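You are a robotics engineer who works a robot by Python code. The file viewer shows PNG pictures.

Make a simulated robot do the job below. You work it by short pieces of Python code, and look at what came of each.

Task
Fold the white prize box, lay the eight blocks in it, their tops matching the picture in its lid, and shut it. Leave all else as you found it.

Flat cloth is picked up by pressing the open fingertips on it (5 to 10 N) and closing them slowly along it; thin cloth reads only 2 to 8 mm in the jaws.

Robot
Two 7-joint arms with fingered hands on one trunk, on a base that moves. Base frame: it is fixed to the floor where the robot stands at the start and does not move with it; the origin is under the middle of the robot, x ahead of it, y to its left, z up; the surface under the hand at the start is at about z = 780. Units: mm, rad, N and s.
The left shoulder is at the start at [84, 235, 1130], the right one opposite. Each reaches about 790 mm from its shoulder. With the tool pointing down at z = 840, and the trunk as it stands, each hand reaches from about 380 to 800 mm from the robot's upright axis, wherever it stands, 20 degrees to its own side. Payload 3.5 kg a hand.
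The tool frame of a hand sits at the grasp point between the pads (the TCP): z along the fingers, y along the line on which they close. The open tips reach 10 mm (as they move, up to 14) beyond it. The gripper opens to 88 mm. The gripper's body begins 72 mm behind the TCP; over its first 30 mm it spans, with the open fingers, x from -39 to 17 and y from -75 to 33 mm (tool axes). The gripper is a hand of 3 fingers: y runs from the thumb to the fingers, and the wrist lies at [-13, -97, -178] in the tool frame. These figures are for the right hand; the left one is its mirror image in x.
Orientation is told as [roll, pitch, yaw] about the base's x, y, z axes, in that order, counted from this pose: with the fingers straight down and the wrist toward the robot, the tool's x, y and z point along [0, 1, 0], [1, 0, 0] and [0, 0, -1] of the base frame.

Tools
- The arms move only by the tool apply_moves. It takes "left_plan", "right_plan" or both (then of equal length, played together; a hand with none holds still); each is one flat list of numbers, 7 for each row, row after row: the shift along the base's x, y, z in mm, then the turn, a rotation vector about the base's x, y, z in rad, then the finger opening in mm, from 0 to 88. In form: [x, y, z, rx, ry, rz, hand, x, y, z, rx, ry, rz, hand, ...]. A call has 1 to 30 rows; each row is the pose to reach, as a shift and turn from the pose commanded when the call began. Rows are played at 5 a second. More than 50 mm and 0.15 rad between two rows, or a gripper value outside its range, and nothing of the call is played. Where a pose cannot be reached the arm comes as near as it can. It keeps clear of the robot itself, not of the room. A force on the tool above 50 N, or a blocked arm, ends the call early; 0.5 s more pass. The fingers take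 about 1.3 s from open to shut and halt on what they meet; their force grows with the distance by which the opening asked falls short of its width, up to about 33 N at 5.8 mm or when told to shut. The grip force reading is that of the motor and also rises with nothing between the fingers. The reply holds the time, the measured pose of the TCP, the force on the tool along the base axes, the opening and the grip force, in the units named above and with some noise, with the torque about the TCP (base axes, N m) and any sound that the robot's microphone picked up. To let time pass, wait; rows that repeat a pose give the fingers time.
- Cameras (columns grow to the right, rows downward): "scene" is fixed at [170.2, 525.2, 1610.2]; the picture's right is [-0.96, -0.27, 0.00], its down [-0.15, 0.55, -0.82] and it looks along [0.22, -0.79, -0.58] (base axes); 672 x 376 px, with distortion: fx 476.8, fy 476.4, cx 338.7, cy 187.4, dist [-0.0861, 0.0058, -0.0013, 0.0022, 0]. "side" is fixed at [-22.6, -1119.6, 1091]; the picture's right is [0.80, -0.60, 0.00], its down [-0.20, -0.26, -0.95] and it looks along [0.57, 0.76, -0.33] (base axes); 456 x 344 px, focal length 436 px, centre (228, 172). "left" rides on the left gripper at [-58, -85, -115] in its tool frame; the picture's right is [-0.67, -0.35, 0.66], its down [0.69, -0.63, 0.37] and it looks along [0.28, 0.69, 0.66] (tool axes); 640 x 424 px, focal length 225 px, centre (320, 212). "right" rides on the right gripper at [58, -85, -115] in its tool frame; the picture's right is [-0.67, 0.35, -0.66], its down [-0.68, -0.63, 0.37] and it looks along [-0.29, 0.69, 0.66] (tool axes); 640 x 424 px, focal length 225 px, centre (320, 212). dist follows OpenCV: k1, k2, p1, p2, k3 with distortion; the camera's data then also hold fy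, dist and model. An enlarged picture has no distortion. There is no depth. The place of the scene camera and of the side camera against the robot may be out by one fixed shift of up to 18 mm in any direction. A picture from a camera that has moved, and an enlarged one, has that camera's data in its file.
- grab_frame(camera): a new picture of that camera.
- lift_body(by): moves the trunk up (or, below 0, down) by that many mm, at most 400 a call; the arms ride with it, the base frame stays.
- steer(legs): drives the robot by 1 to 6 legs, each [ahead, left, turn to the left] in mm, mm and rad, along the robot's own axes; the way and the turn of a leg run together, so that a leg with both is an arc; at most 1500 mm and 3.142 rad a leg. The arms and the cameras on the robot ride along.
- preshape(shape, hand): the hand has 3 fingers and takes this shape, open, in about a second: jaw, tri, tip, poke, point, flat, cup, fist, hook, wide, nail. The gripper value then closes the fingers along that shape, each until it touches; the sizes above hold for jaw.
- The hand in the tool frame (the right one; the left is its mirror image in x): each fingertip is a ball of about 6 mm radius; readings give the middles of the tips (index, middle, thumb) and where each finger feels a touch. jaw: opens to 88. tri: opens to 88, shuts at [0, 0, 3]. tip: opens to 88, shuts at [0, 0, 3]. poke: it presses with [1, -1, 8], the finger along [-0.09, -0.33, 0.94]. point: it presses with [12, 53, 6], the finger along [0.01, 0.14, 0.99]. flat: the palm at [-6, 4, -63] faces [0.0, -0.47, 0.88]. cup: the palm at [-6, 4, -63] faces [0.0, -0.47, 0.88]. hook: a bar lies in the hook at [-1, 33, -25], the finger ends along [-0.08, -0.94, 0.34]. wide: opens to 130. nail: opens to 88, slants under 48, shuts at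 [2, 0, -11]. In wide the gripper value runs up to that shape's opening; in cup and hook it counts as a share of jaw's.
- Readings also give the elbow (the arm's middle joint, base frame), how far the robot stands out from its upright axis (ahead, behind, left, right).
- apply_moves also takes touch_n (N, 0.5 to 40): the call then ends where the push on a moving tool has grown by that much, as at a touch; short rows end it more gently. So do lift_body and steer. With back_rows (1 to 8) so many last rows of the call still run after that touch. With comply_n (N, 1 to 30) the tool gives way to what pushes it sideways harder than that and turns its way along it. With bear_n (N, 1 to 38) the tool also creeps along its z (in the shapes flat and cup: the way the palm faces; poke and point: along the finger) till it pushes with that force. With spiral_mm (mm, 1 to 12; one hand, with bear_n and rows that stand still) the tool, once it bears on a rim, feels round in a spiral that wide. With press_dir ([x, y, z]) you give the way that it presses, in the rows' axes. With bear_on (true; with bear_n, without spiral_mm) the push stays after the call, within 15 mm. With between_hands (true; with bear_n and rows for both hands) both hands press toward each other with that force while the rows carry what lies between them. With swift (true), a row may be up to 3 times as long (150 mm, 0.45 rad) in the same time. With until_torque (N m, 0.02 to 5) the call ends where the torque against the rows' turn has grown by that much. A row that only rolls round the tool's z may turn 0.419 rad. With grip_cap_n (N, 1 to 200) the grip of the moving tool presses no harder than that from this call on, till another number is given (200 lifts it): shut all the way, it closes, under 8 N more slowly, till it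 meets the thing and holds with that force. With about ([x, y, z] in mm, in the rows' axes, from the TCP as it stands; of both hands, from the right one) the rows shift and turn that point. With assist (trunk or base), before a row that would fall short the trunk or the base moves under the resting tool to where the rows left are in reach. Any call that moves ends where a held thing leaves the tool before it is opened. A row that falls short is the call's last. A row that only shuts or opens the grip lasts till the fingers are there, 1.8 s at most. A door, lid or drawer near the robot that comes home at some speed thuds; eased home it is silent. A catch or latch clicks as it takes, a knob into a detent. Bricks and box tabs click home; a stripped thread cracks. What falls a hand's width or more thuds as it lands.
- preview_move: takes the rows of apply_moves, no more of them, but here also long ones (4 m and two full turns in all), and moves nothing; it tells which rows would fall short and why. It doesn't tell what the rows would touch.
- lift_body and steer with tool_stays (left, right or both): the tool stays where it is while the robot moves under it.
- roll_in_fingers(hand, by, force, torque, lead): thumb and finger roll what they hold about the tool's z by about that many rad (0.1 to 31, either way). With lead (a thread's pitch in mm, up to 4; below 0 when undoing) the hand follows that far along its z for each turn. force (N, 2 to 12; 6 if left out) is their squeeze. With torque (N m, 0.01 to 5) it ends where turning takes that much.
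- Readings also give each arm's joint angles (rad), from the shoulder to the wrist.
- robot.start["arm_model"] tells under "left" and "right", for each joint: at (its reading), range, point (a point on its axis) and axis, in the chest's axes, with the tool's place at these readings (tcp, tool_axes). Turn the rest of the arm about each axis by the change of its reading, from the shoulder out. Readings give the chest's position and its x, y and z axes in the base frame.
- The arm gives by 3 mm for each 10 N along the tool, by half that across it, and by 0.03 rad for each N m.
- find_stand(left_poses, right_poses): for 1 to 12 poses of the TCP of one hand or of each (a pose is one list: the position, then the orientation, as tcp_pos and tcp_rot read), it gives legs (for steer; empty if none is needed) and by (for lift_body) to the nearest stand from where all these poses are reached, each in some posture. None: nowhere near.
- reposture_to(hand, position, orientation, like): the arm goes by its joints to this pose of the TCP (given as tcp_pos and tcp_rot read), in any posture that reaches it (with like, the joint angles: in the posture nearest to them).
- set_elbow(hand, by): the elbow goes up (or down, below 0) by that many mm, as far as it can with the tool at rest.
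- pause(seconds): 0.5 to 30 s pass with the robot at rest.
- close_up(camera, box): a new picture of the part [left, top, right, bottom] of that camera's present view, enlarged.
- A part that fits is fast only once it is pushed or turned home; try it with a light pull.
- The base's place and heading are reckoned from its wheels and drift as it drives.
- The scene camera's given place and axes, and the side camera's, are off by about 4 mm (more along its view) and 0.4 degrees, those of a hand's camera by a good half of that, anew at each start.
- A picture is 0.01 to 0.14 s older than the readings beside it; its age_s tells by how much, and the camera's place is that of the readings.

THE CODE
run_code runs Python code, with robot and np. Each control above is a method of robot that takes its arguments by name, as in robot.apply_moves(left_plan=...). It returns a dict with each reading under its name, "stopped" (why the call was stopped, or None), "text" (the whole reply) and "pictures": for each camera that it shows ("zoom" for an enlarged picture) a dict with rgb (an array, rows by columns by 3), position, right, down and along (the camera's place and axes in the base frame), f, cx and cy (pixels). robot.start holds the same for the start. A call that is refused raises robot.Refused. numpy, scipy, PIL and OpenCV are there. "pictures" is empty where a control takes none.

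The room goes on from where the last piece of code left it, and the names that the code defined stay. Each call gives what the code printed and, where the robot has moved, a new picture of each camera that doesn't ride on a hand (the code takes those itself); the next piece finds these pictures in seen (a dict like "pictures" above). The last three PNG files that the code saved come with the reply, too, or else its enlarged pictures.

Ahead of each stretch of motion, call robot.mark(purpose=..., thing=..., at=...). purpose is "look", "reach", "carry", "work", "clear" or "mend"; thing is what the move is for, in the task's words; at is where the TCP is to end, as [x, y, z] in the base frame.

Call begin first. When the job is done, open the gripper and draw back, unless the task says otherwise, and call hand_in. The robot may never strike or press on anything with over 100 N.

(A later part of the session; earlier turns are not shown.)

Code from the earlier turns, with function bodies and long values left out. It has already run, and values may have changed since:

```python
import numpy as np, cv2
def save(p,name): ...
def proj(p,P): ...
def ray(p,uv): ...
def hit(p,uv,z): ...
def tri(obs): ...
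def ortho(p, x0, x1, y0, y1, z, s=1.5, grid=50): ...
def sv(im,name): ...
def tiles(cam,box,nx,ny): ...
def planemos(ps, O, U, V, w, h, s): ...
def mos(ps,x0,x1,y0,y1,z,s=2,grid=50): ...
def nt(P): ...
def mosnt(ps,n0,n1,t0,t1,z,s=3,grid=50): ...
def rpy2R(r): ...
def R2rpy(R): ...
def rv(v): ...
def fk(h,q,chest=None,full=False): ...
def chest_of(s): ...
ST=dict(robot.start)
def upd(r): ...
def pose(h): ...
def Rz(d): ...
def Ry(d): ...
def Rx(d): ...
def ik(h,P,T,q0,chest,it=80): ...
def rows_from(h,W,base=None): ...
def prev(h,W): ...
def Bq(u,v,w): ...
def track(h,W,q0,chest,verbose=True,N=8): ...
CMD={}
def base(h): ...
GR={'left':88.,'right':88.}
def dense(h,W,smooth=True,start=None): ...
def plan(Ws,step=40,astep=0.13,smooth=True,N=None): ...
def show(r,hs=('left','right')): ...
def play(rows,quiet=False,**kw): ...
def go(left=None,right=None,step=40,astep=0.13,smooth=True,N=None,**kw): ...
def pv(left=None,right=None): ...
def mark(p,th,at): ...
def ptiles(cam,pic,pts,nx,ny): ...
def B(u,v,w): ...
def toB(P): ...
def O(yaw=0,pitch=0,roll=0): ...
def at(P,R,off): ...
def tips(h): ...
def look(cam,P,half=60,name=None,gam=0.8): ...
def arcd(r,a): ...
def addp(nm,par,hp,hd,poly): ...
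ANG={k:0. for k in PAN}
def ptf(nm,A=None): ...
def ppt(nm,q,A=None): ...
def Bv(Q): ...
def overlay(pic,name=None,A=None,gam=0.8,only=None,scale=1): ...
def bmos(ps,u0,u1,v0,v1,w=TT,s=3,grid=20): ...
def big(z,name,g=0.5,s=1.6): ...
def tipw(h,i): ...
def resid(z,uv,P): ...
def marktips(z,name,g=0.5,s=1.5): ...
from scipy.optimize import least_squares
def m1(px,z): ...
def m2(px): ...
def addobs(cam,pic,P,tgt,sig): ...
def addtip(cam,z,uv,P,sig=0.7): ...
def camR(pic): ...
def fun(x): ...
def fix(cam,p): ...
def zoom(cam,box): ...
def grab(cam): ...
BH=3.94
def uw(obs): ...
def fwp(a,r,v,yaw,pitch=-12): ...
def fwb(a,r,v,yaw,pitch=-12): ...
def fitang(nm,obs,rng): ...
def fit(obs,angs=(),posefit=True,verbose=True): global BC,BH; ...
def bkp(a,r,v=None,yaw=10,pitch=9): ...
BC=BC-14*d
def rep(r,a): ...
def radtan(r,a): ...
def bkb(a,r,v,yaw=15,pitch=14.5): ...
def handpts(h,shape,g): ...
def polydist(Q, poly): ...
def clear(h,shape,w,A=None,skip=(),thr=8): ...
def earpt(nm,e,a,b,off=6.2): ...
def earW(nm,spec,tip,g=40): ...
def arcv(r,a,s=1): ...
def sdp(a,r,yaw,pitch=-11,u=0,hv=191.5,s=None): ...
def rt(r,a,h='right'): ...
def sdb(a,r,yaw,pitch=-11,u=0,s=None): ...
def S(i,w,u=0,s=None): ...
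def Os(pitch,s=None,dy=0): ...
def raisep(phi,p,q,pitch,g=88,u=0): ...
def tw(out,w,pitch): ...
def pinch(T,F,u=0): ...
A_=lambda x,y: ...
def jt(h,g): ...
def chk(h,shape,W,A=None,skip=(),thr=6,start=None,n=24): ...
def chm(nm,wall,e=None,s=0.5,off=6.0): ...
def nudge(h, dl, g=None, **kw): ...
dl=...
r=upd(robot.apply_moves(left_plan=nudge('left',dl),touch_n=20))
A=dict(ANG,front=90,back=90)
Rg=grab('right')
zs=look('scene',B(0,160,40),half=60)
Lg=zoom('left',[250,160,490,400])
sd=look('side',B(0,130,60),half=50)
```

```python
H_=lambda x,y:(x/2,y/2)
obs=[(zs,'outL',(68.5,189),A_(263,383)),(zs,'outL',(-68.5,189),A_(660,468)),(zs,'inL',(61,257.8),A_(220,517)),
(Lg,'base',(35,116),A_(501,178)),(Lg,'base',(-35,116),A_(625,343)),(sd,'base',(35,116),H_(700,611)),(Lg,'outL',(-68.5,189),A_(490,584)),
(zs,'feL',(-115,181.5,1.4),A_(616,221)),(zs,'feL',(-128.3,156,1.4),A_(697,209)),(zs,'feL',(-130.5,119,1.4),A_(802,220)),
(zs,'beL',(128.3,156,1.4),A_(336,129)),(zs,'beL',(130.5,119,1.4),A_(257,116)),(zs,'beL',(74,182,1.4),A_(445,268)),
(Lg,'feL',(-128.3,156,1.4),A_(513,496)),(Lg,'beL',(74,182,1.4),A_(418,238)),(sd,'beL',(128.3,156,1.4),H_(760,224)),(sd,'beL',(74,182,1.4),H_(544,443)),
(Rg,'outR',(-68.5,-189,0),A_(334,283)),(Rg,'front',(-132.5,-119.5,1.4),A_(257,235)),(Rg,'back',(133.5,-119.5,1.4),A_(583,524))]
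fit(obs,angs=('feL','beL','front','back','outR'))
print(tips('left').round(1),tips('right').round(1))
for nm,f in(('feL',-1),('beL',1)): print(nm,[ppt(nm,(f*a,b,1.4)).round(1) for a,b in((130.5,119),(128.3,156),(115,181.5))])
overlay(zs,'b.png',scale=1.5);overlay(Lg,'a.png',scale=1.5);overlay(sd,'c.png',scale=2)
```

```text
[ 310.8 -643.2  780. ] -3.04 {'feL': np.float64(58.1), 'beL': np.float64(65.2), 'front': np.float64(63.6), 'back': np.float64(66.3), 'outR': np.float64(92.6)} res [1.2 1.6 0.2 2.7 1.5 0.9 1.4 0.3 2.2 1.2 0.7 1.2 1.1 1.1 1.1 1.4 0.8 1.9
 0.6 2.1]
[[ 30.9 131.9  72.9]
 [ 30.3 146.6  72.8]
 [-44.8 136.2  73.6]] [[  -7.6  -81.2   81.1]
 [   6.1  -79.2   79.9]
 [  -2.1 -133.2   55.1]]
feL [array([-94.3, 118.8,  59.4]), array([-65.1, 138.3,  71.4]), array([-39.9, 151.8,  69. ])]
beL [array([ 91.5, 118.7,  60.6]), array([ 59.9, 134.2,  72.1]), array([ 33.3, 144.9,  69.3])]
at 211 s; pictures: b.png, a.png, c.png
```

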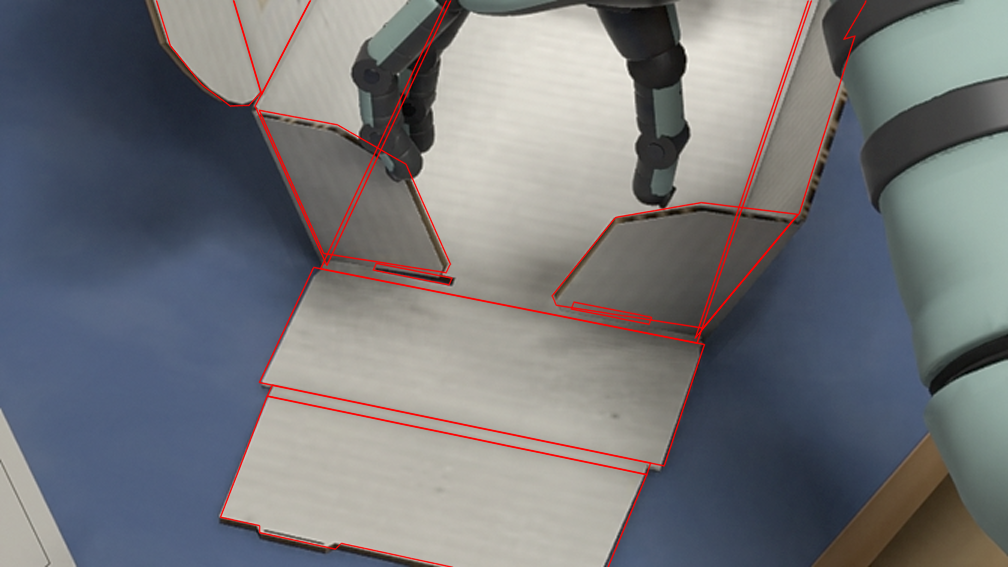

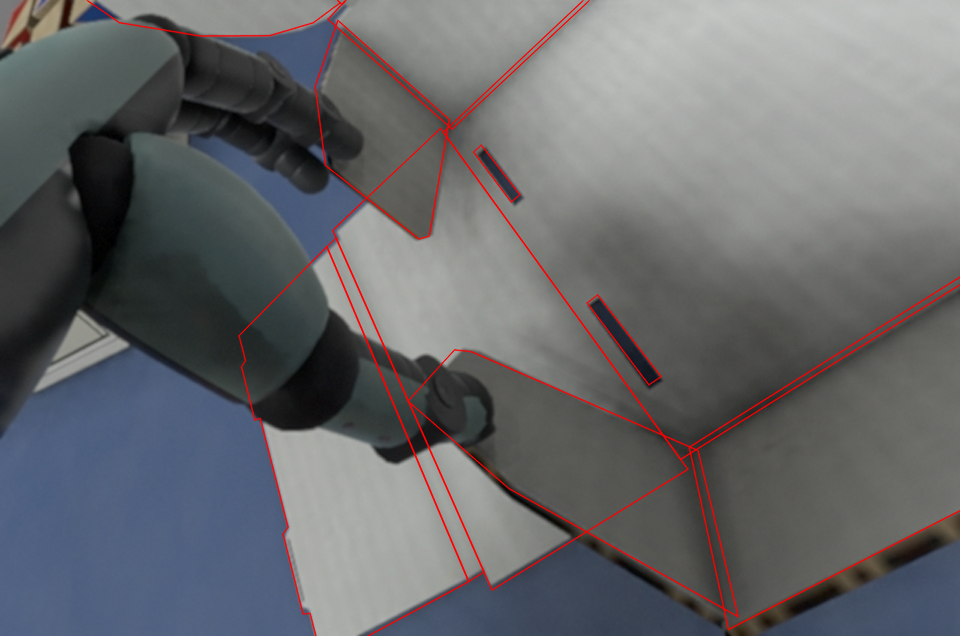

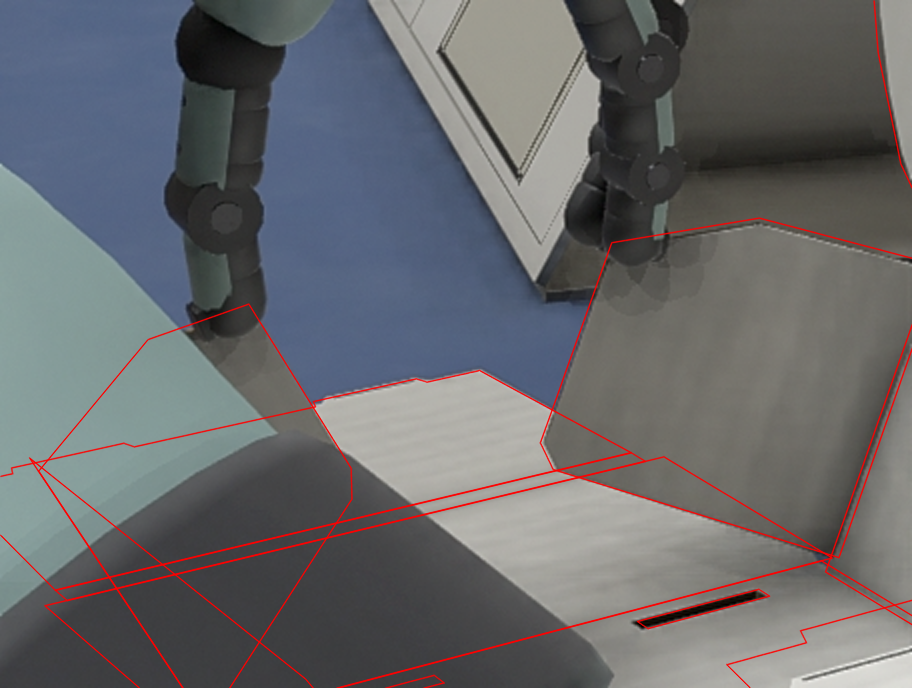

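```python
def xing(g,zc=-8):
    s=g/88;y=g/2+6
    zt=2-zc; th=np.array([0,-y-10*(1-s)*zt/19,zc])
    f=(3-zc)/(14+4*s); md=np.array([9,y+(14-10*s)*f,zc])
    return th,md
def OK_(theta,psi,yaw=0): return O(yaw,0,-theta)@Rz(psi)
def hold(ph,sf,sb,theta=76,yaw=-3,dz=0,phb=None):
    T=chm('feL',ph,s=sf,off=6.5);F=chm('beL',phb or ph,s=sb,off=6.0)
    def f(x):
        R=Rz(BH).T@OK_(theta,x[3],yaw);th,md=xing(x[4]);a=x[:3]+R@th-T;b=x[:3]+R@md-F
        return [a[0],a[2],b[0],b[2],a[1]+b[1],0.2*(a[1]-b[1])]
    s=least_squares(f,[0,135,75,5,60]);x=s.x
    return (Bv(x[:3]+[0,0,dz]),OK_(theta,x[3],yaw),x[4]),x,s.fun
HW=[]
for ph,phb in((63.6,66.3),(70,71.5),(76,77),(83,83.5),(90,90)):
    w,x,f=hold(ph,0.35,0.6,phb=phb);HW.append(w)
    A=dict(ANG,front=ph,back=phb)
    print(ph,x.round(1),np.round(f,1),'wrist',toB(w[0]+w[1]@[13,-97,-178]).round(),clear('left','jaw',w,A,thr=8))
print(pv(left=HW))
_=track('left',HW,ST['left_joint angles'],chest_of(ST))
```

```text
63.6 [ -8.5 134.5  78.9   4.8  85.3] [ 0.   0.  -0.  -0.  -0.   0.4] wrist [-95. 317. 102.] {'feL/th0': -1, 'feL/th1': 5, 'beL/md0': 0, 'beL/md1': 4}
70 [ -7.9 134.5  76.9   5.1  67.7] [ 0.   0.  -0.  -0.  -0.   0.3] wrist [-94. 317.  99.] {'feL/th0': -1, 'feL/th1': 5, 'beL/md0': 0, 'beL/md1': 3}
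76 [ -7.7 134.5  74.2   5.4  50.6] [ 0.   0.  -0.  -0.  -0.   0.1] wrist [-94. 317.  96.] {'feL/th0': -1, 'feL/th1': 5, 'beL/md0': 0, 'beL/md1': 3}
83 [ -7.7 134.6  70.1   6.1  31.2] [-0.  -0.   0.   0.   0.  -0.2] wrist [-93. 318.  90.] {'feL/th0': -1, 'feL/th1': 4, 'beL/md0': 0, 'beL/md1': 2}
90 [ -7.8 134.6  65.    7.5  12.8] [-0.  -0.   0.   0.  -0.  -0.3] wrist [-93. 318.  83.] {'feL/th0': -1, 'feL/th1': 4, 'beL/md0': 0, 'beL/md1': 2}
['every row is in reach']
[ 309. -508.  859.] [ 0.31  0.44 -0.19  1.76  1.86 -0.95  0.48] err0.000 elbow [ -43. -253.  847.]
[ 310. -508.  857.] [ 0.31  0.44 -0.18  1.75  1.87 -0.95  0.47] err0.000 elbow [ -43. -254.  846.]
[ 310. -508.  854.] [ 0.31  0.43 -0.18  1.74  1.88 -0.96  0.44] err0.000 elbow [ -44. -256.  845.]
[ 310. -508.  850.] [ 0.31  0.42 -0.18  1.72  1.9  -0.96  0.41] err0.000 elbow [ -45. -259.  844.]
[ 310. -508.  845.] [ 0.3   0.4  -0.17  1.7   1.93 -0.98  0.35] err0.000 elbow [ -46. -263.  842.]
at 211 s; pictures: scene, side
```

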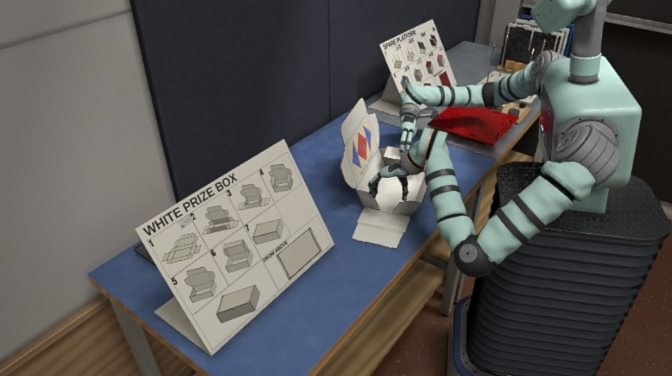

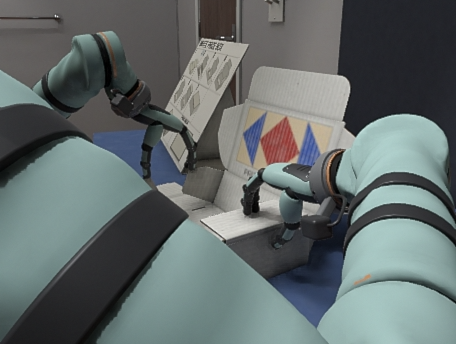

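```python
CMD.clear()
p0,R0=pose('left')
Wp=(HW[0][0]+[0,0,9],HW[0][1],85)
W=[(B(-7,138,92),O(-2,0,-8),72),(B(-8,137,98),OK_(45,2.5,-3),85),Wp]
print(chk('left','jaw',W))
mark('mend','tops of both left ears: lay the fingers across them',Wp[0])
r=go(left=W,step=30,astep=0.13);print(tips('left').round(1),toB(pose('left')[0]).round(1))
zs=look('scene',B(0,140,60),half=60);overlay(zs,'b.png',scale=1.5)
Lg=grab('left');overlay(Lg,'a.png',scale=1.5)
sd=look('side',B(0,130,60),half=50);overlay(sd,'c.png',scale=2)
```

```text
{'feL/th0': (5, 0), 'beL/md0': (-1, 0)}
t 213.3 stopped: None
  left [308.6, -507.5, 866.7] [-1.33, -0.083, -0.122] F [-0.3, 0.4, 0.1] w 84.3 gf 0.1
  | right_touch: [-, [-10.5, 27.0, 9.3], -]
  | left joints allow a turn about the tool's z of: [1.571, -2.443]
  | stops so far: 1, the hardest at 51 N
[[ 37.6 128.3  94.7]
 [ 38.6 131.3  79.7]
 [-58.8 136.7  81.9]] [ -9.4 135.4  86.7]
at 213 s; pictures: scene, side, b.png, a.png, c.png
```

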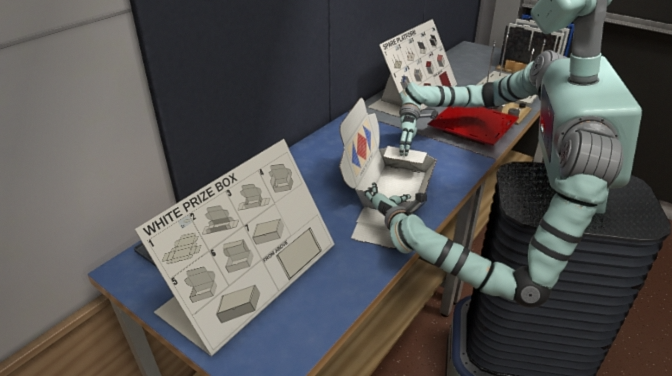

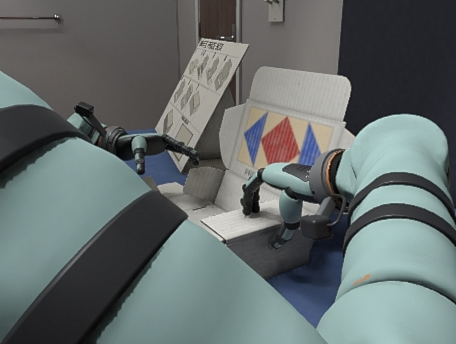

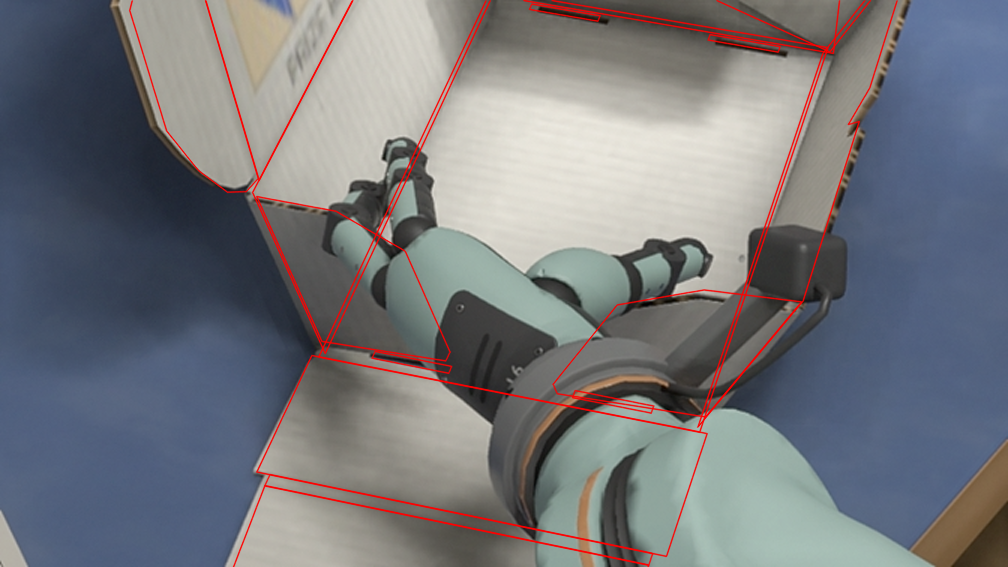

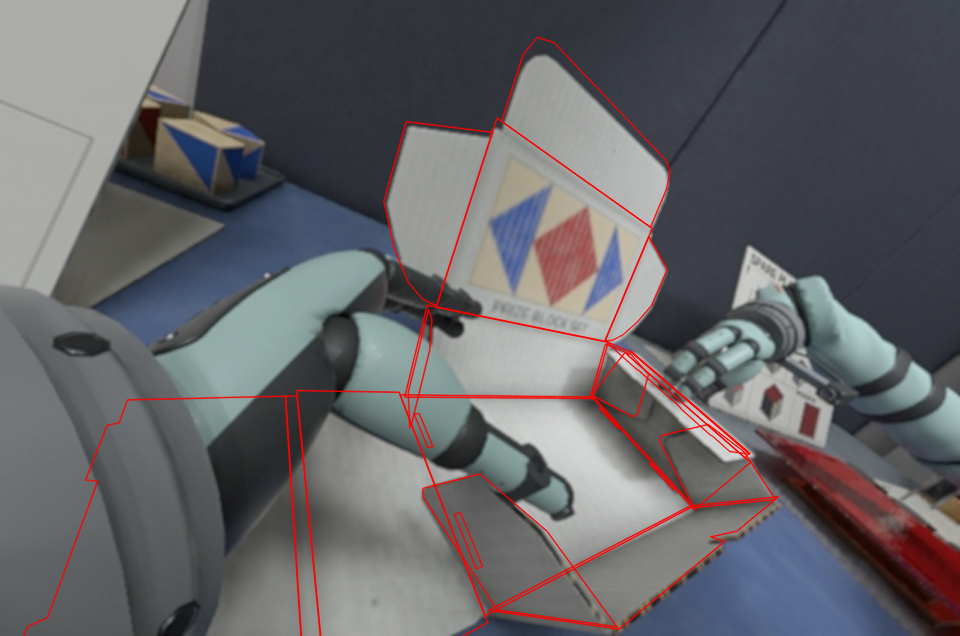

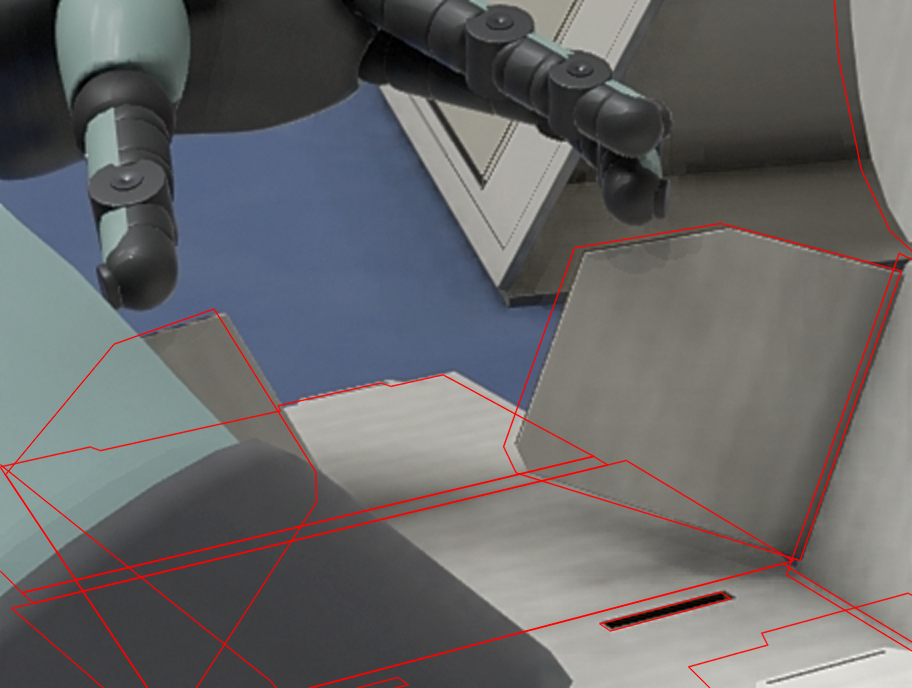

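```python
def lf(r=None,h='left'):
    r=r or ST
    F=Rz(BH).T@np.array(r[h+'_ft_force']);M=Rz(BH).T@np.array(r[h+'_wrist_torque'])
    return F.round(1),M.round(2)
print(lf())
mark('work','front and back walls of the box: hold them upright',HW[-1][0])
r=upd(robot.apply_moves(left_plan=nudge('left',[(0.3,-0.3,-3,85),(0.6,-0.6,-6,85),(0.6,-0.6,-8,85),(0.6,-0.6,-10,85),(0.6,-0.6,-11.5,85),(0.6,-0.6,-13,85)]),touch_n=8));show(r)
print(tips('left').round(1),toB(pose('left')[0]).round(1),lf())
sd=look('side',B(0,130,60),half=50);overlay(sd,'c.png',scale=2)
Lg=grab('left');overlay(Lg,'a.png',scale=1.5)
```

```text
(array([-0.3,  0.4,  0.1]), array([-0.03,  0.03,  0.01]))
t 214.8 stopped: None
  left [309.0, -507.8, 854.4] [-1.33, -0.088, -0.119] F [-0.2, 0.9, 3.1] w 84.3 gf 0.0
  right [303.2, -750.1, 851.0] [0.004, -0.461, 1.54] F [0.7, -0.4, 3.4] w 43.6 gf 0.0
  | left_touch: [-, [13.6, 53.1, -5.9], [4.8, -49.9, -6.9]]
  | right_touch: [-, [-9.6, 26.4, 10.7], -]
  | left joints allow a turn about the tool's z of: [1.571, -2.443]
  | stops so far: 1, the hardest at 51 N
[[ 38.  128.1  82.6]
 [ 40.9 130.5  70.6]
 [-58.3 135.9  70.6]] [ -9.  135.1  74.4] (array([-0.2,  0.9,  3.1]), array([-0.01, -0.1 ,  0.06]))
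at 215 s; pictures: scene, side, c.png, a.png
```

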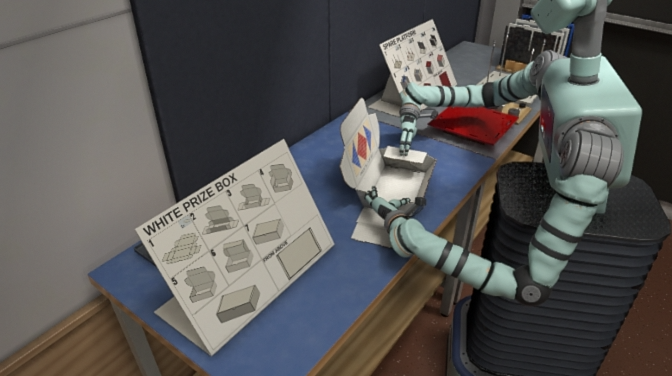

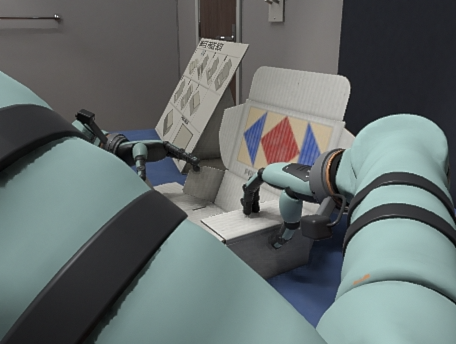

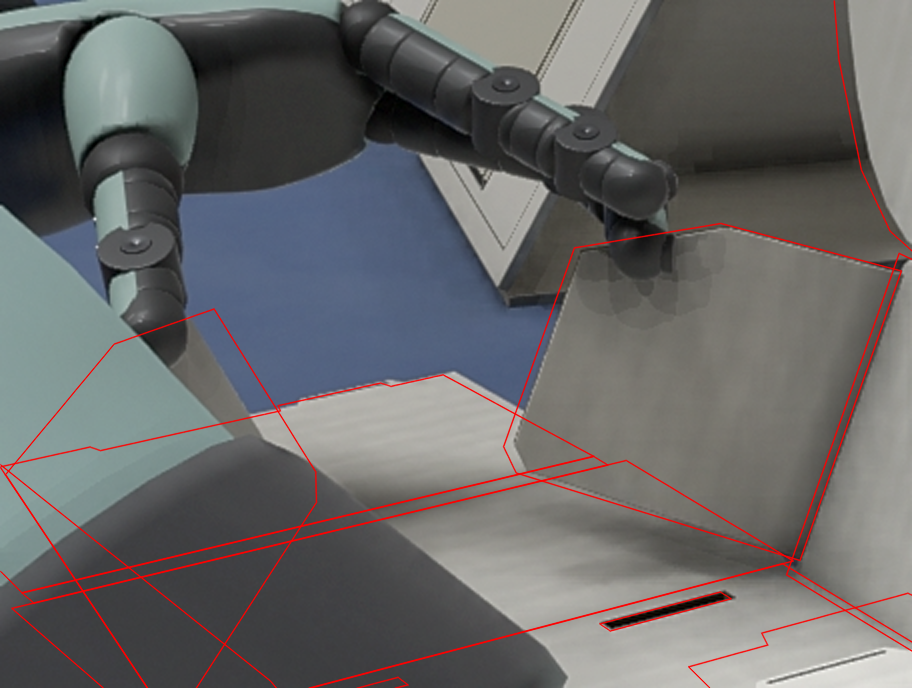

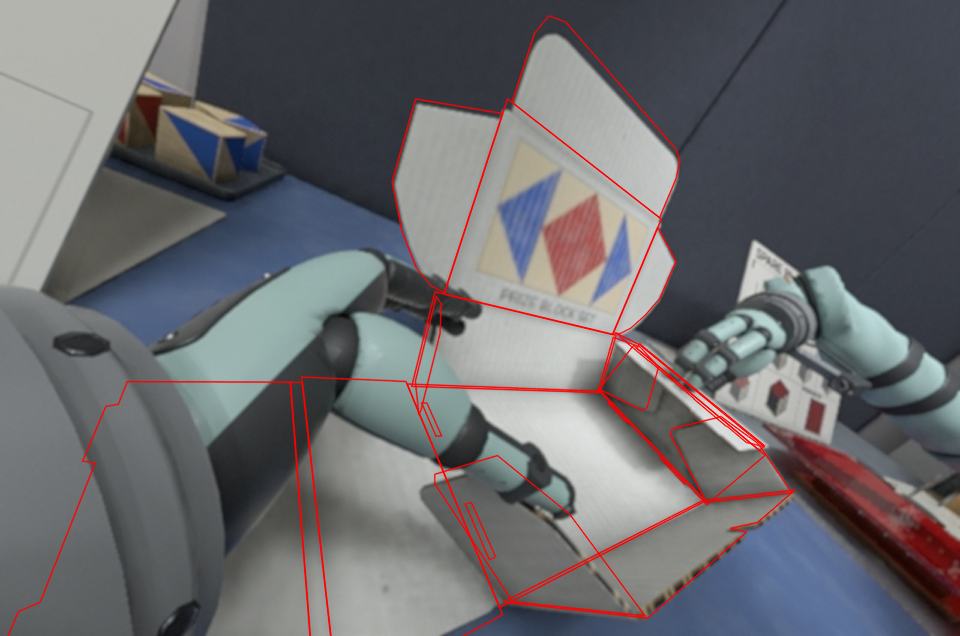

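```python
L2=zoom('left',[250,280,450,424]);overlay(L2,'a.png',scale=1.5,only=['feL','front'],gam=0.6)
zs=look('scene',B(-40,140,60),half=40);overlay(zs,'b.png',scale=1.5,only=['feL','front','beL'],gam=0.6)
R2=look('right',B(0,140,60),half=60);overlay(R2,'c.png',scale=1.5,only=['feL','beL'],gam=0.7)
p,R=pose('left')
for q in ([4.8,-49.9,-6.9],[13.6,53.1,-5.9]): print(toB(p+R@np.array(q)).round(1))
```

```text
[-57.8 146.2  67. ]
[ 45.4 140.5  67.3]
at 215 s; pictures: a.png, b.png, c.png
```

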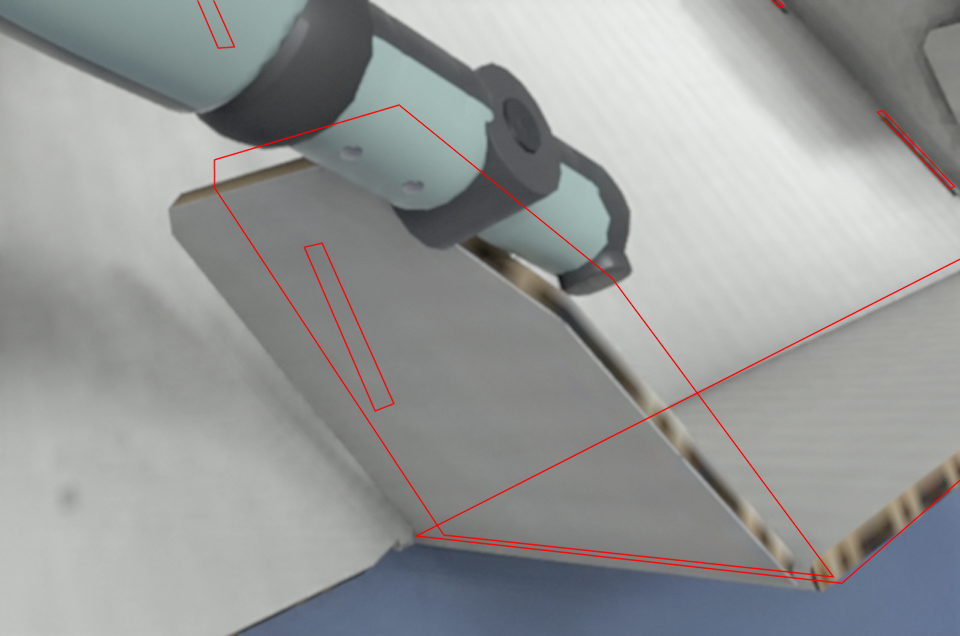

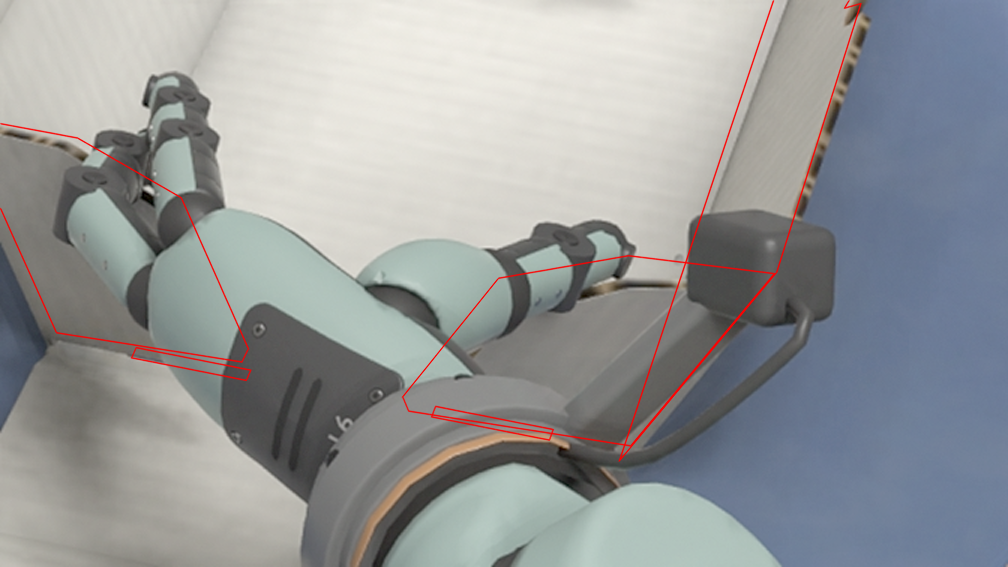

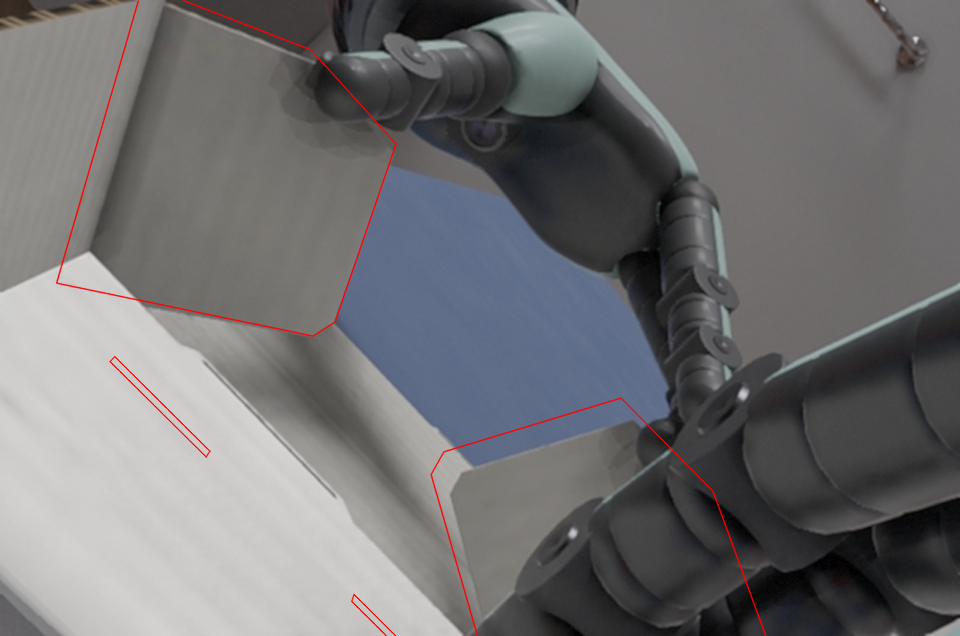

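```python
ANG['feL']=54
CMD.clear()
Rn=OK_(81,4.5,-2)
mark('mend','tops of both left ears: lay the fingers across their straight edges',B(-4,128,88))
p,R=pose('right')
r=go(left=[(B(-4,128,90),Rn,85)],right=[(p+Rz(BH)@np.array([0,3,2.5]),R,44)],step=8)
r=upd(robot.preshape(shape='wide',hand='left'));GR['left']=130;show(r)
print(ST['left_fingertips'],tips('left').round(1),toB(pose('left')[0]).round(1),lf())
print(tips('right').round(1))
zs=look('scene',B(0,140,60),half=50);overlay(zs,'b.png',scale=1.5,only=['feL','front','beL'],gam=0.6)
R2=look('right',B(0,140,60),half=80);overlay(R2,'c.png',scale=1.5,only=['feL','beL'],gam=0.7)
Lg=grab('left');overlay(Lg,'a.png',scale=1.5)
```

```text
t 216.3 stopped: None
  left [314.8, -516.0, 869.3] [-1.407, -0.068, -0.108] F [-0.6, -0.3, 0.0] w 82.2 gf 0.0
  right [303.0, -746.7, 851.9] [0.005, -0.46, 1.545] F [-0.2, 0.1, -0.1] w 43.9 gf 0.0
  | right_touch: [-, [-10.9, 27.2, 10.1], [-1.4, -22.9, 4.5]]
  | left joints allow a turn about the tool's z of: [1.396, -2.443]
  | right joints allow a turn about the tool's z of: [2.443, -3.665]
  | stops so far: 1, the hardest at 51 N
t 217.2 stopped: None
  left [314.8, -516.0, 869.2] [-1.407, -0.068, -0.108] F [-0.4, -0.9, 0.3] w 128.5 gf 0.1
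  right [303.0, -746.7, 851.9] [0.005, -0.46, 1.545] F [0.9, 0.3, 1.4] w 43.9 gf 0.1
  | right_touch: [-, [-11.6, 26.9, 9.9], [0.5, -22.3, 5.5]]
  | stops so far: 1, the hardest at 51 N
[[-4.7, 69.9, -12.1], [9.5, 70.0, -10.1], [0.5, -71.1, -12.8]] [[ 67.  134.6 100.5]
 [ 68.1 134.8  86.2]
 [-73.  143.8  86. ]] [ -2.8 127.2  89.2] (array([-0.4, -0.9,  0.3]), array([0.01, 0.01, 0.02]))
[[  -7.9  -77.4   82.1]
 [   6.   -77.1   81.6]
 [  -2.3 -129.5   56.2]]
at 217 s; pictures: scene, side, b.png, c.png, a.png
```

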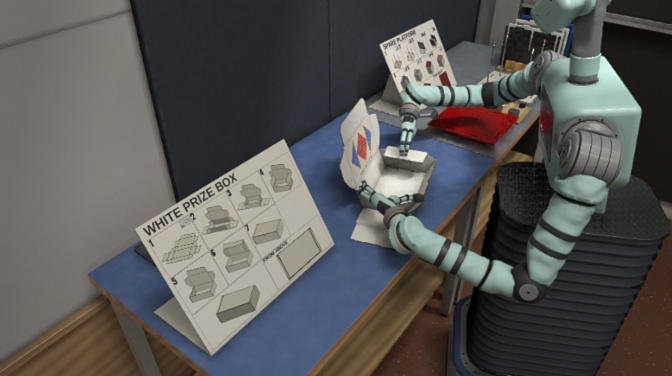

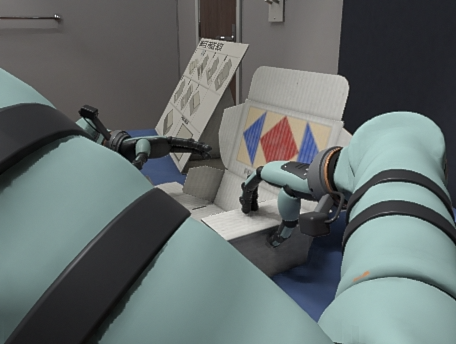

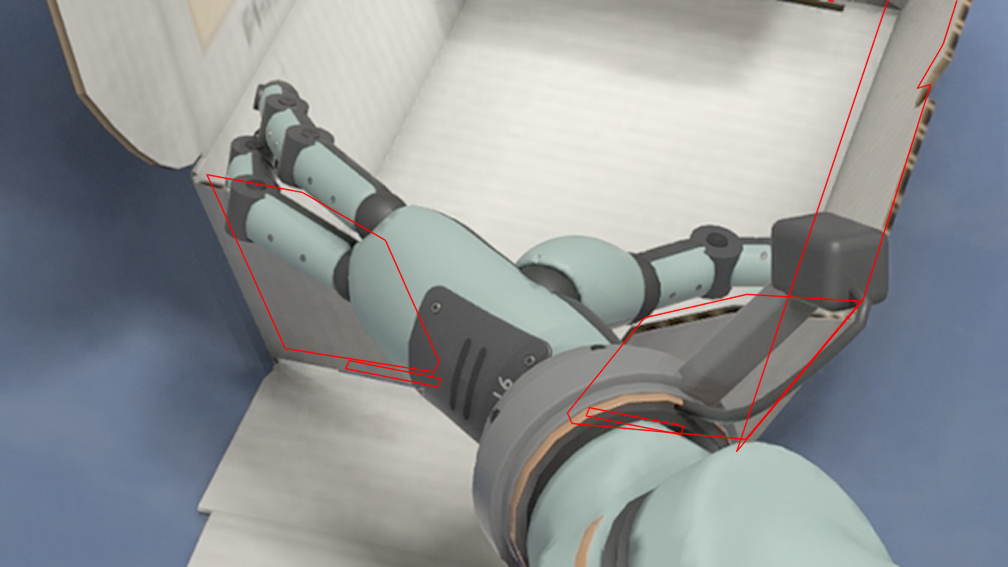

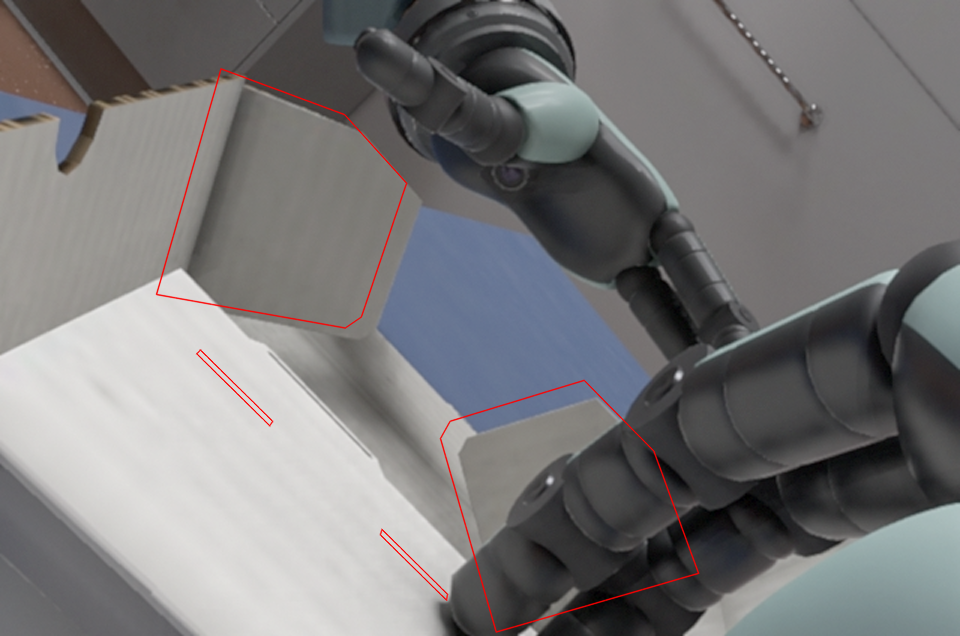

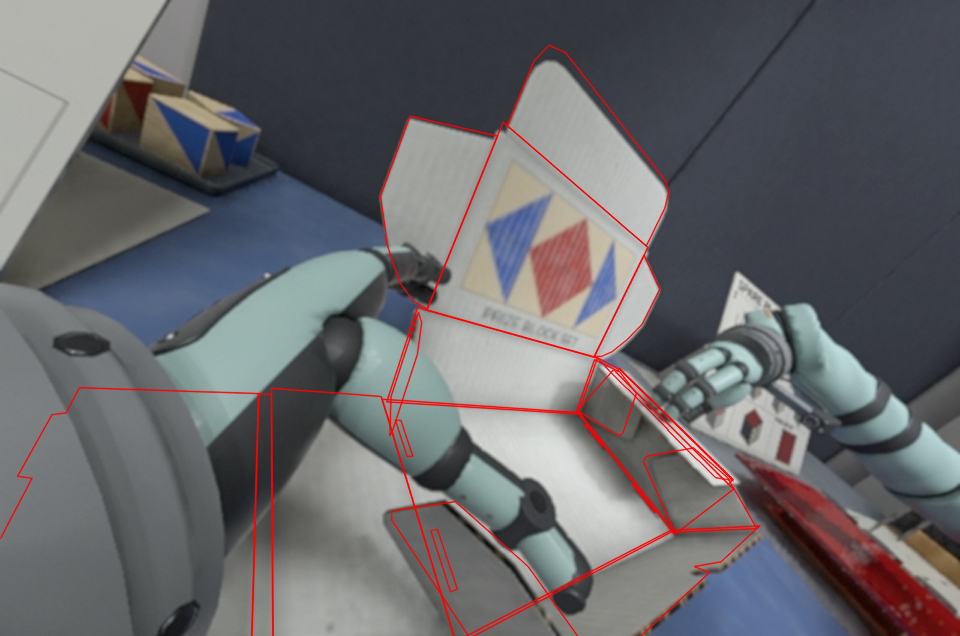

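```python
sd=look('side',B(0,130,60),half=50);overlay(sd,'c.png',scale=2,only=['feL','beL'],gam=0.7)
L2=zoom('left',[240,300,427,424]);overlay(L2,'a.png',scale=1.5,only=['feL','front'],gam=0.6)
L3=zoom('left',[220,160,370,300]);overlay(L3,'b.png',scale=1.5,only=['beL'],gam=0.6)
```

```text
at 217 s; pictures: c.png, a.png, b.png
```

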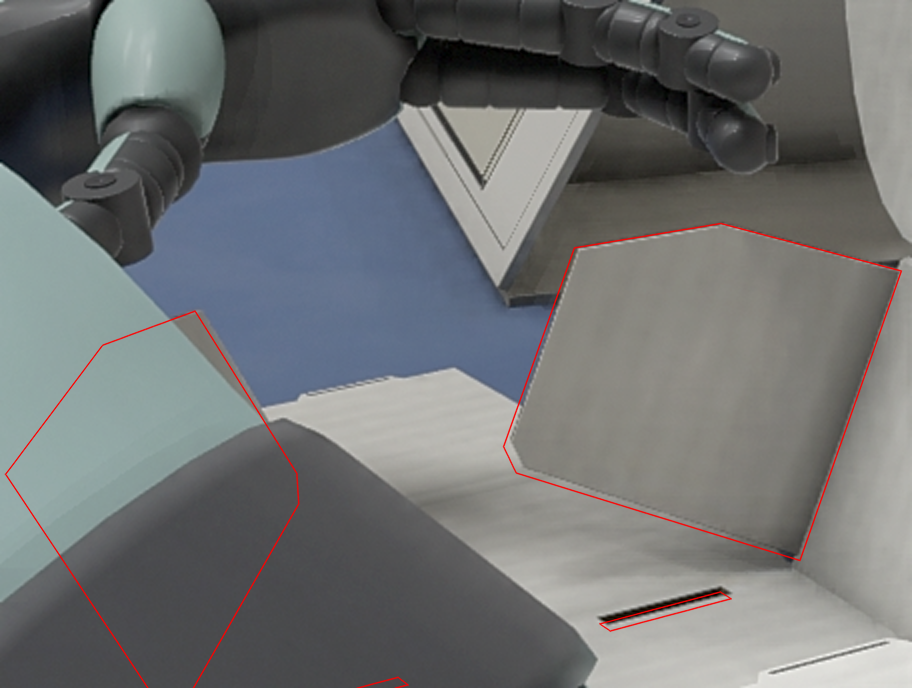

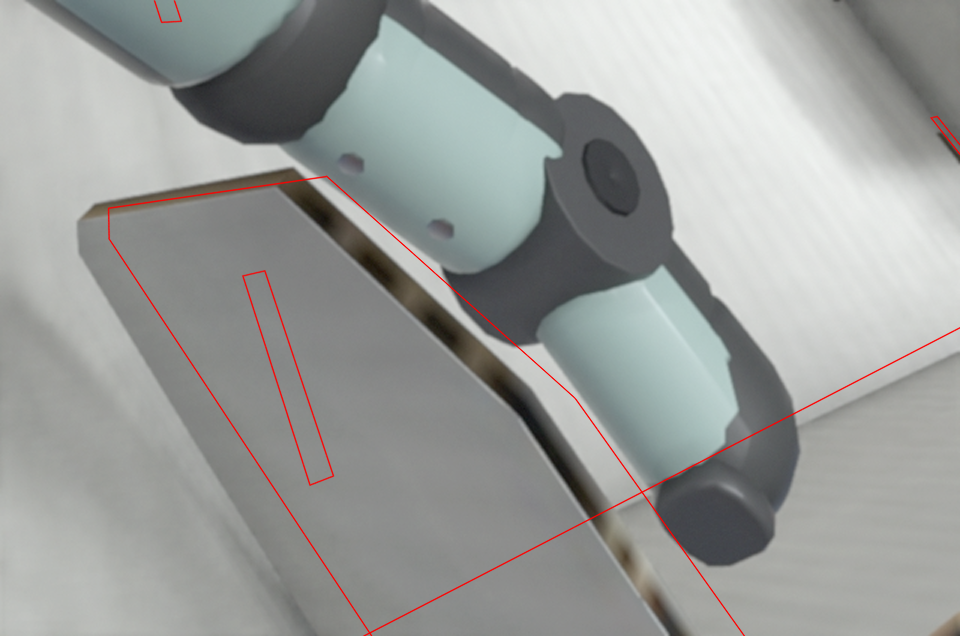

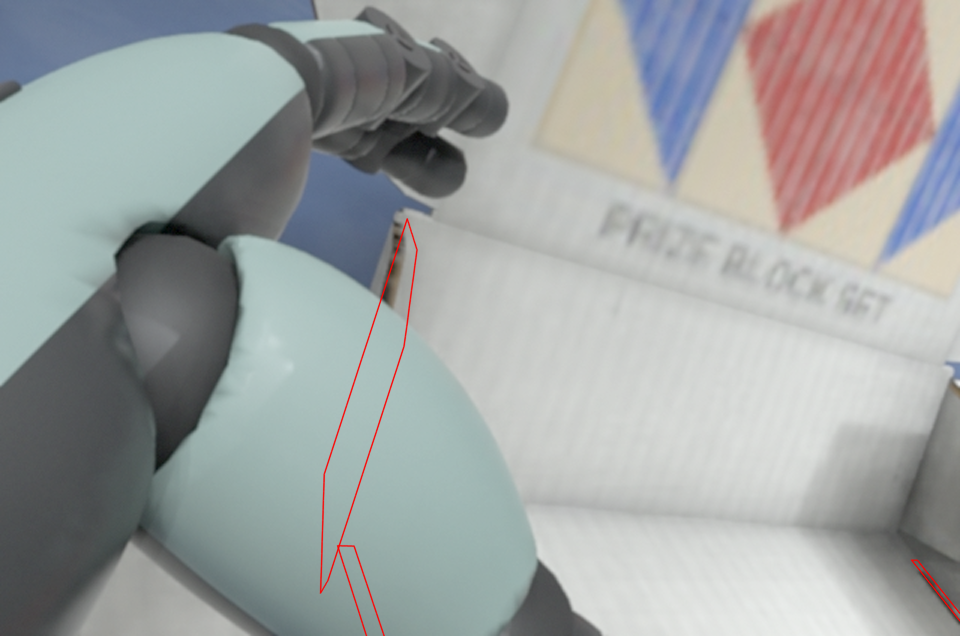

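```python
def T_(o):
    X,e=tri(o);return toB(X).round(1),e
print('front apex',T_([(L2,A_(530,388)),(R2,A_(352,127)),(zs,A_(738,306))]),ppt('feL',(-128.3,156,2.8)).round(1))
print('front tip',T_([(L2,A_(295,168)),(R2,A_(422,203)),(sd,H_(200,312))]),ppt('feL',(-115,181.5,2.8)).round(1))
print('back tip',T_([(R2,A_(597,399)),(sd,H_(578,250))]),ppt('beL',(115,181.5,2.8)).round(1))
print('back low',T_([(R2,A_(459,455)),(sd,H_(510,441))]),ppt('beL',(74,182,2.8)).round(1))
print('back hinge top',T_([(L3,A_(400,215)),(sd,H_(897,268)),(zs,A_(200,182))]),ppt('beL',(130.5,119,1.4)).round(1))
print('thumb joint top',T_([(L2,A_(612,176)),(sd,H_(99,181)),(zs,A_(716,240))]))
print('thumb tip in R2', proj(R2,tipw('left',2))*1.5, 'L2',proj(L2,tipw('left',2))*1.5,'sd mid',proj(sd,tipw('left',1))*2,'sd ix',proj(sd,tipw('left',0))*2)
```

```text
front apex (array([-63.3, 142.8,  69.5]), [0.3, 1.0, 0.9]) [-65.7 139.4  71.1]
front tip (array([-37.6, 156.8,  66.9]), [1.7, 3.2, 1.7]) [-41.4 154.4  68.3]
back tip (array([ 41.9, 157.4,  64.9]), [1.5, 1.5]) [ 32.8 143.6  69.5]
back low (array([ 31.2, 171. ,  20.1]), [1.1, 1.1]) [ 15.9 143.8  32.1]
back hinge top (array([ 91.8, 119.9,  60.6]), [0.8, 0.3, 0.8]) [ 91.5 118.7  60.6]
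thumb joint top (array([-58.6, 153.1,  96.9]), [0.5, 0.1, 0.6])
thumb tip in R2 [367.28688143  52.28199983] L2 [698.05786139 414.34546826] sd mid [753.10324888 145.14478628] sd ix [747.81217809  75.46247522]
at 217 s; pictures: none, as the robot has not moved
```

```python
BC=BC+Rz(BH)@np.array([0.8,1.5,0])
Rn=OK_(82,4.2,-1)
W=[(B(-1,160,88),Rn,95),(B(-1,174,74),Rn,76),(B(-1,168,63),Rn,74),(B(-1,150,62),Rn,74),(B(-1,133,63),Rn,74)]
W2=[(B(-1,132.5,74),Rn,74),(B(-1,132,86),Rn,74)]
print(chk('left','jaw',W,skip=('feL','beL'),start=(*pose('left'),88),thr=12))
mark('mend','both left ears: push them back in',W[-1][0])
r=go(left=W+W2,step=14);print(tips('left').round(1),toB(pose('left')[0]).round(1),ST['left_fingertips'])
zs=look('scene',B(0,140,60),half=50);overlay(zs,'b.png',dict(ANG,feL=70,beL=70),scale=1.5,only=['feL','front','beL','base'],gam=0.6)
sd=look('side',B(0,130,60),half=50);overlay(sd,'c.png',dict(ANG,feL=70,beL=70),scale=2,only=['feL','beL'],gam=0.7)
L2=zoom('left',[220,180,460,400]);overlay(L2,'a.png',dict(ANG,feL=70,beL=70),scale=1.5,only=['feL','front','beL'],gam=0.6)
```

```text
{}
t 220.0 stopped: stopped in row 10 (left hand): the held thing left the tool; the commanded pose is now the measured one
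  left [318.4, -510.9, 862.7] [-1.426, -0.066, -0.089] F [-0.3, -1.8, -0.5] w 72.6 gf 0.1
  | right_touch: [-, [-11.2, 28.1, 10.1], [-1.0, -23.0, 5.2]]
  | left joints allow a turn about the tool's z of: [1.396, -2.443]
  | stops so far: 1, the hardest at 51 N
  | stopped in row 10 (left hand): the held thing left the tool; the commanded pose is now the measured one
[[ 42.1 126.4  89.9]
 [ 42.7 127.8  77.1]
 [-43.  130.7  79.6]] [ -0.2 131.   82.7] [[-4.8, 42.9, 2.4], [8.1, 42.6, 2.9], [0.0, -42.8, 1.9]]
at 220 s; pictures: scene, side, b.png, c.png, a.png
```

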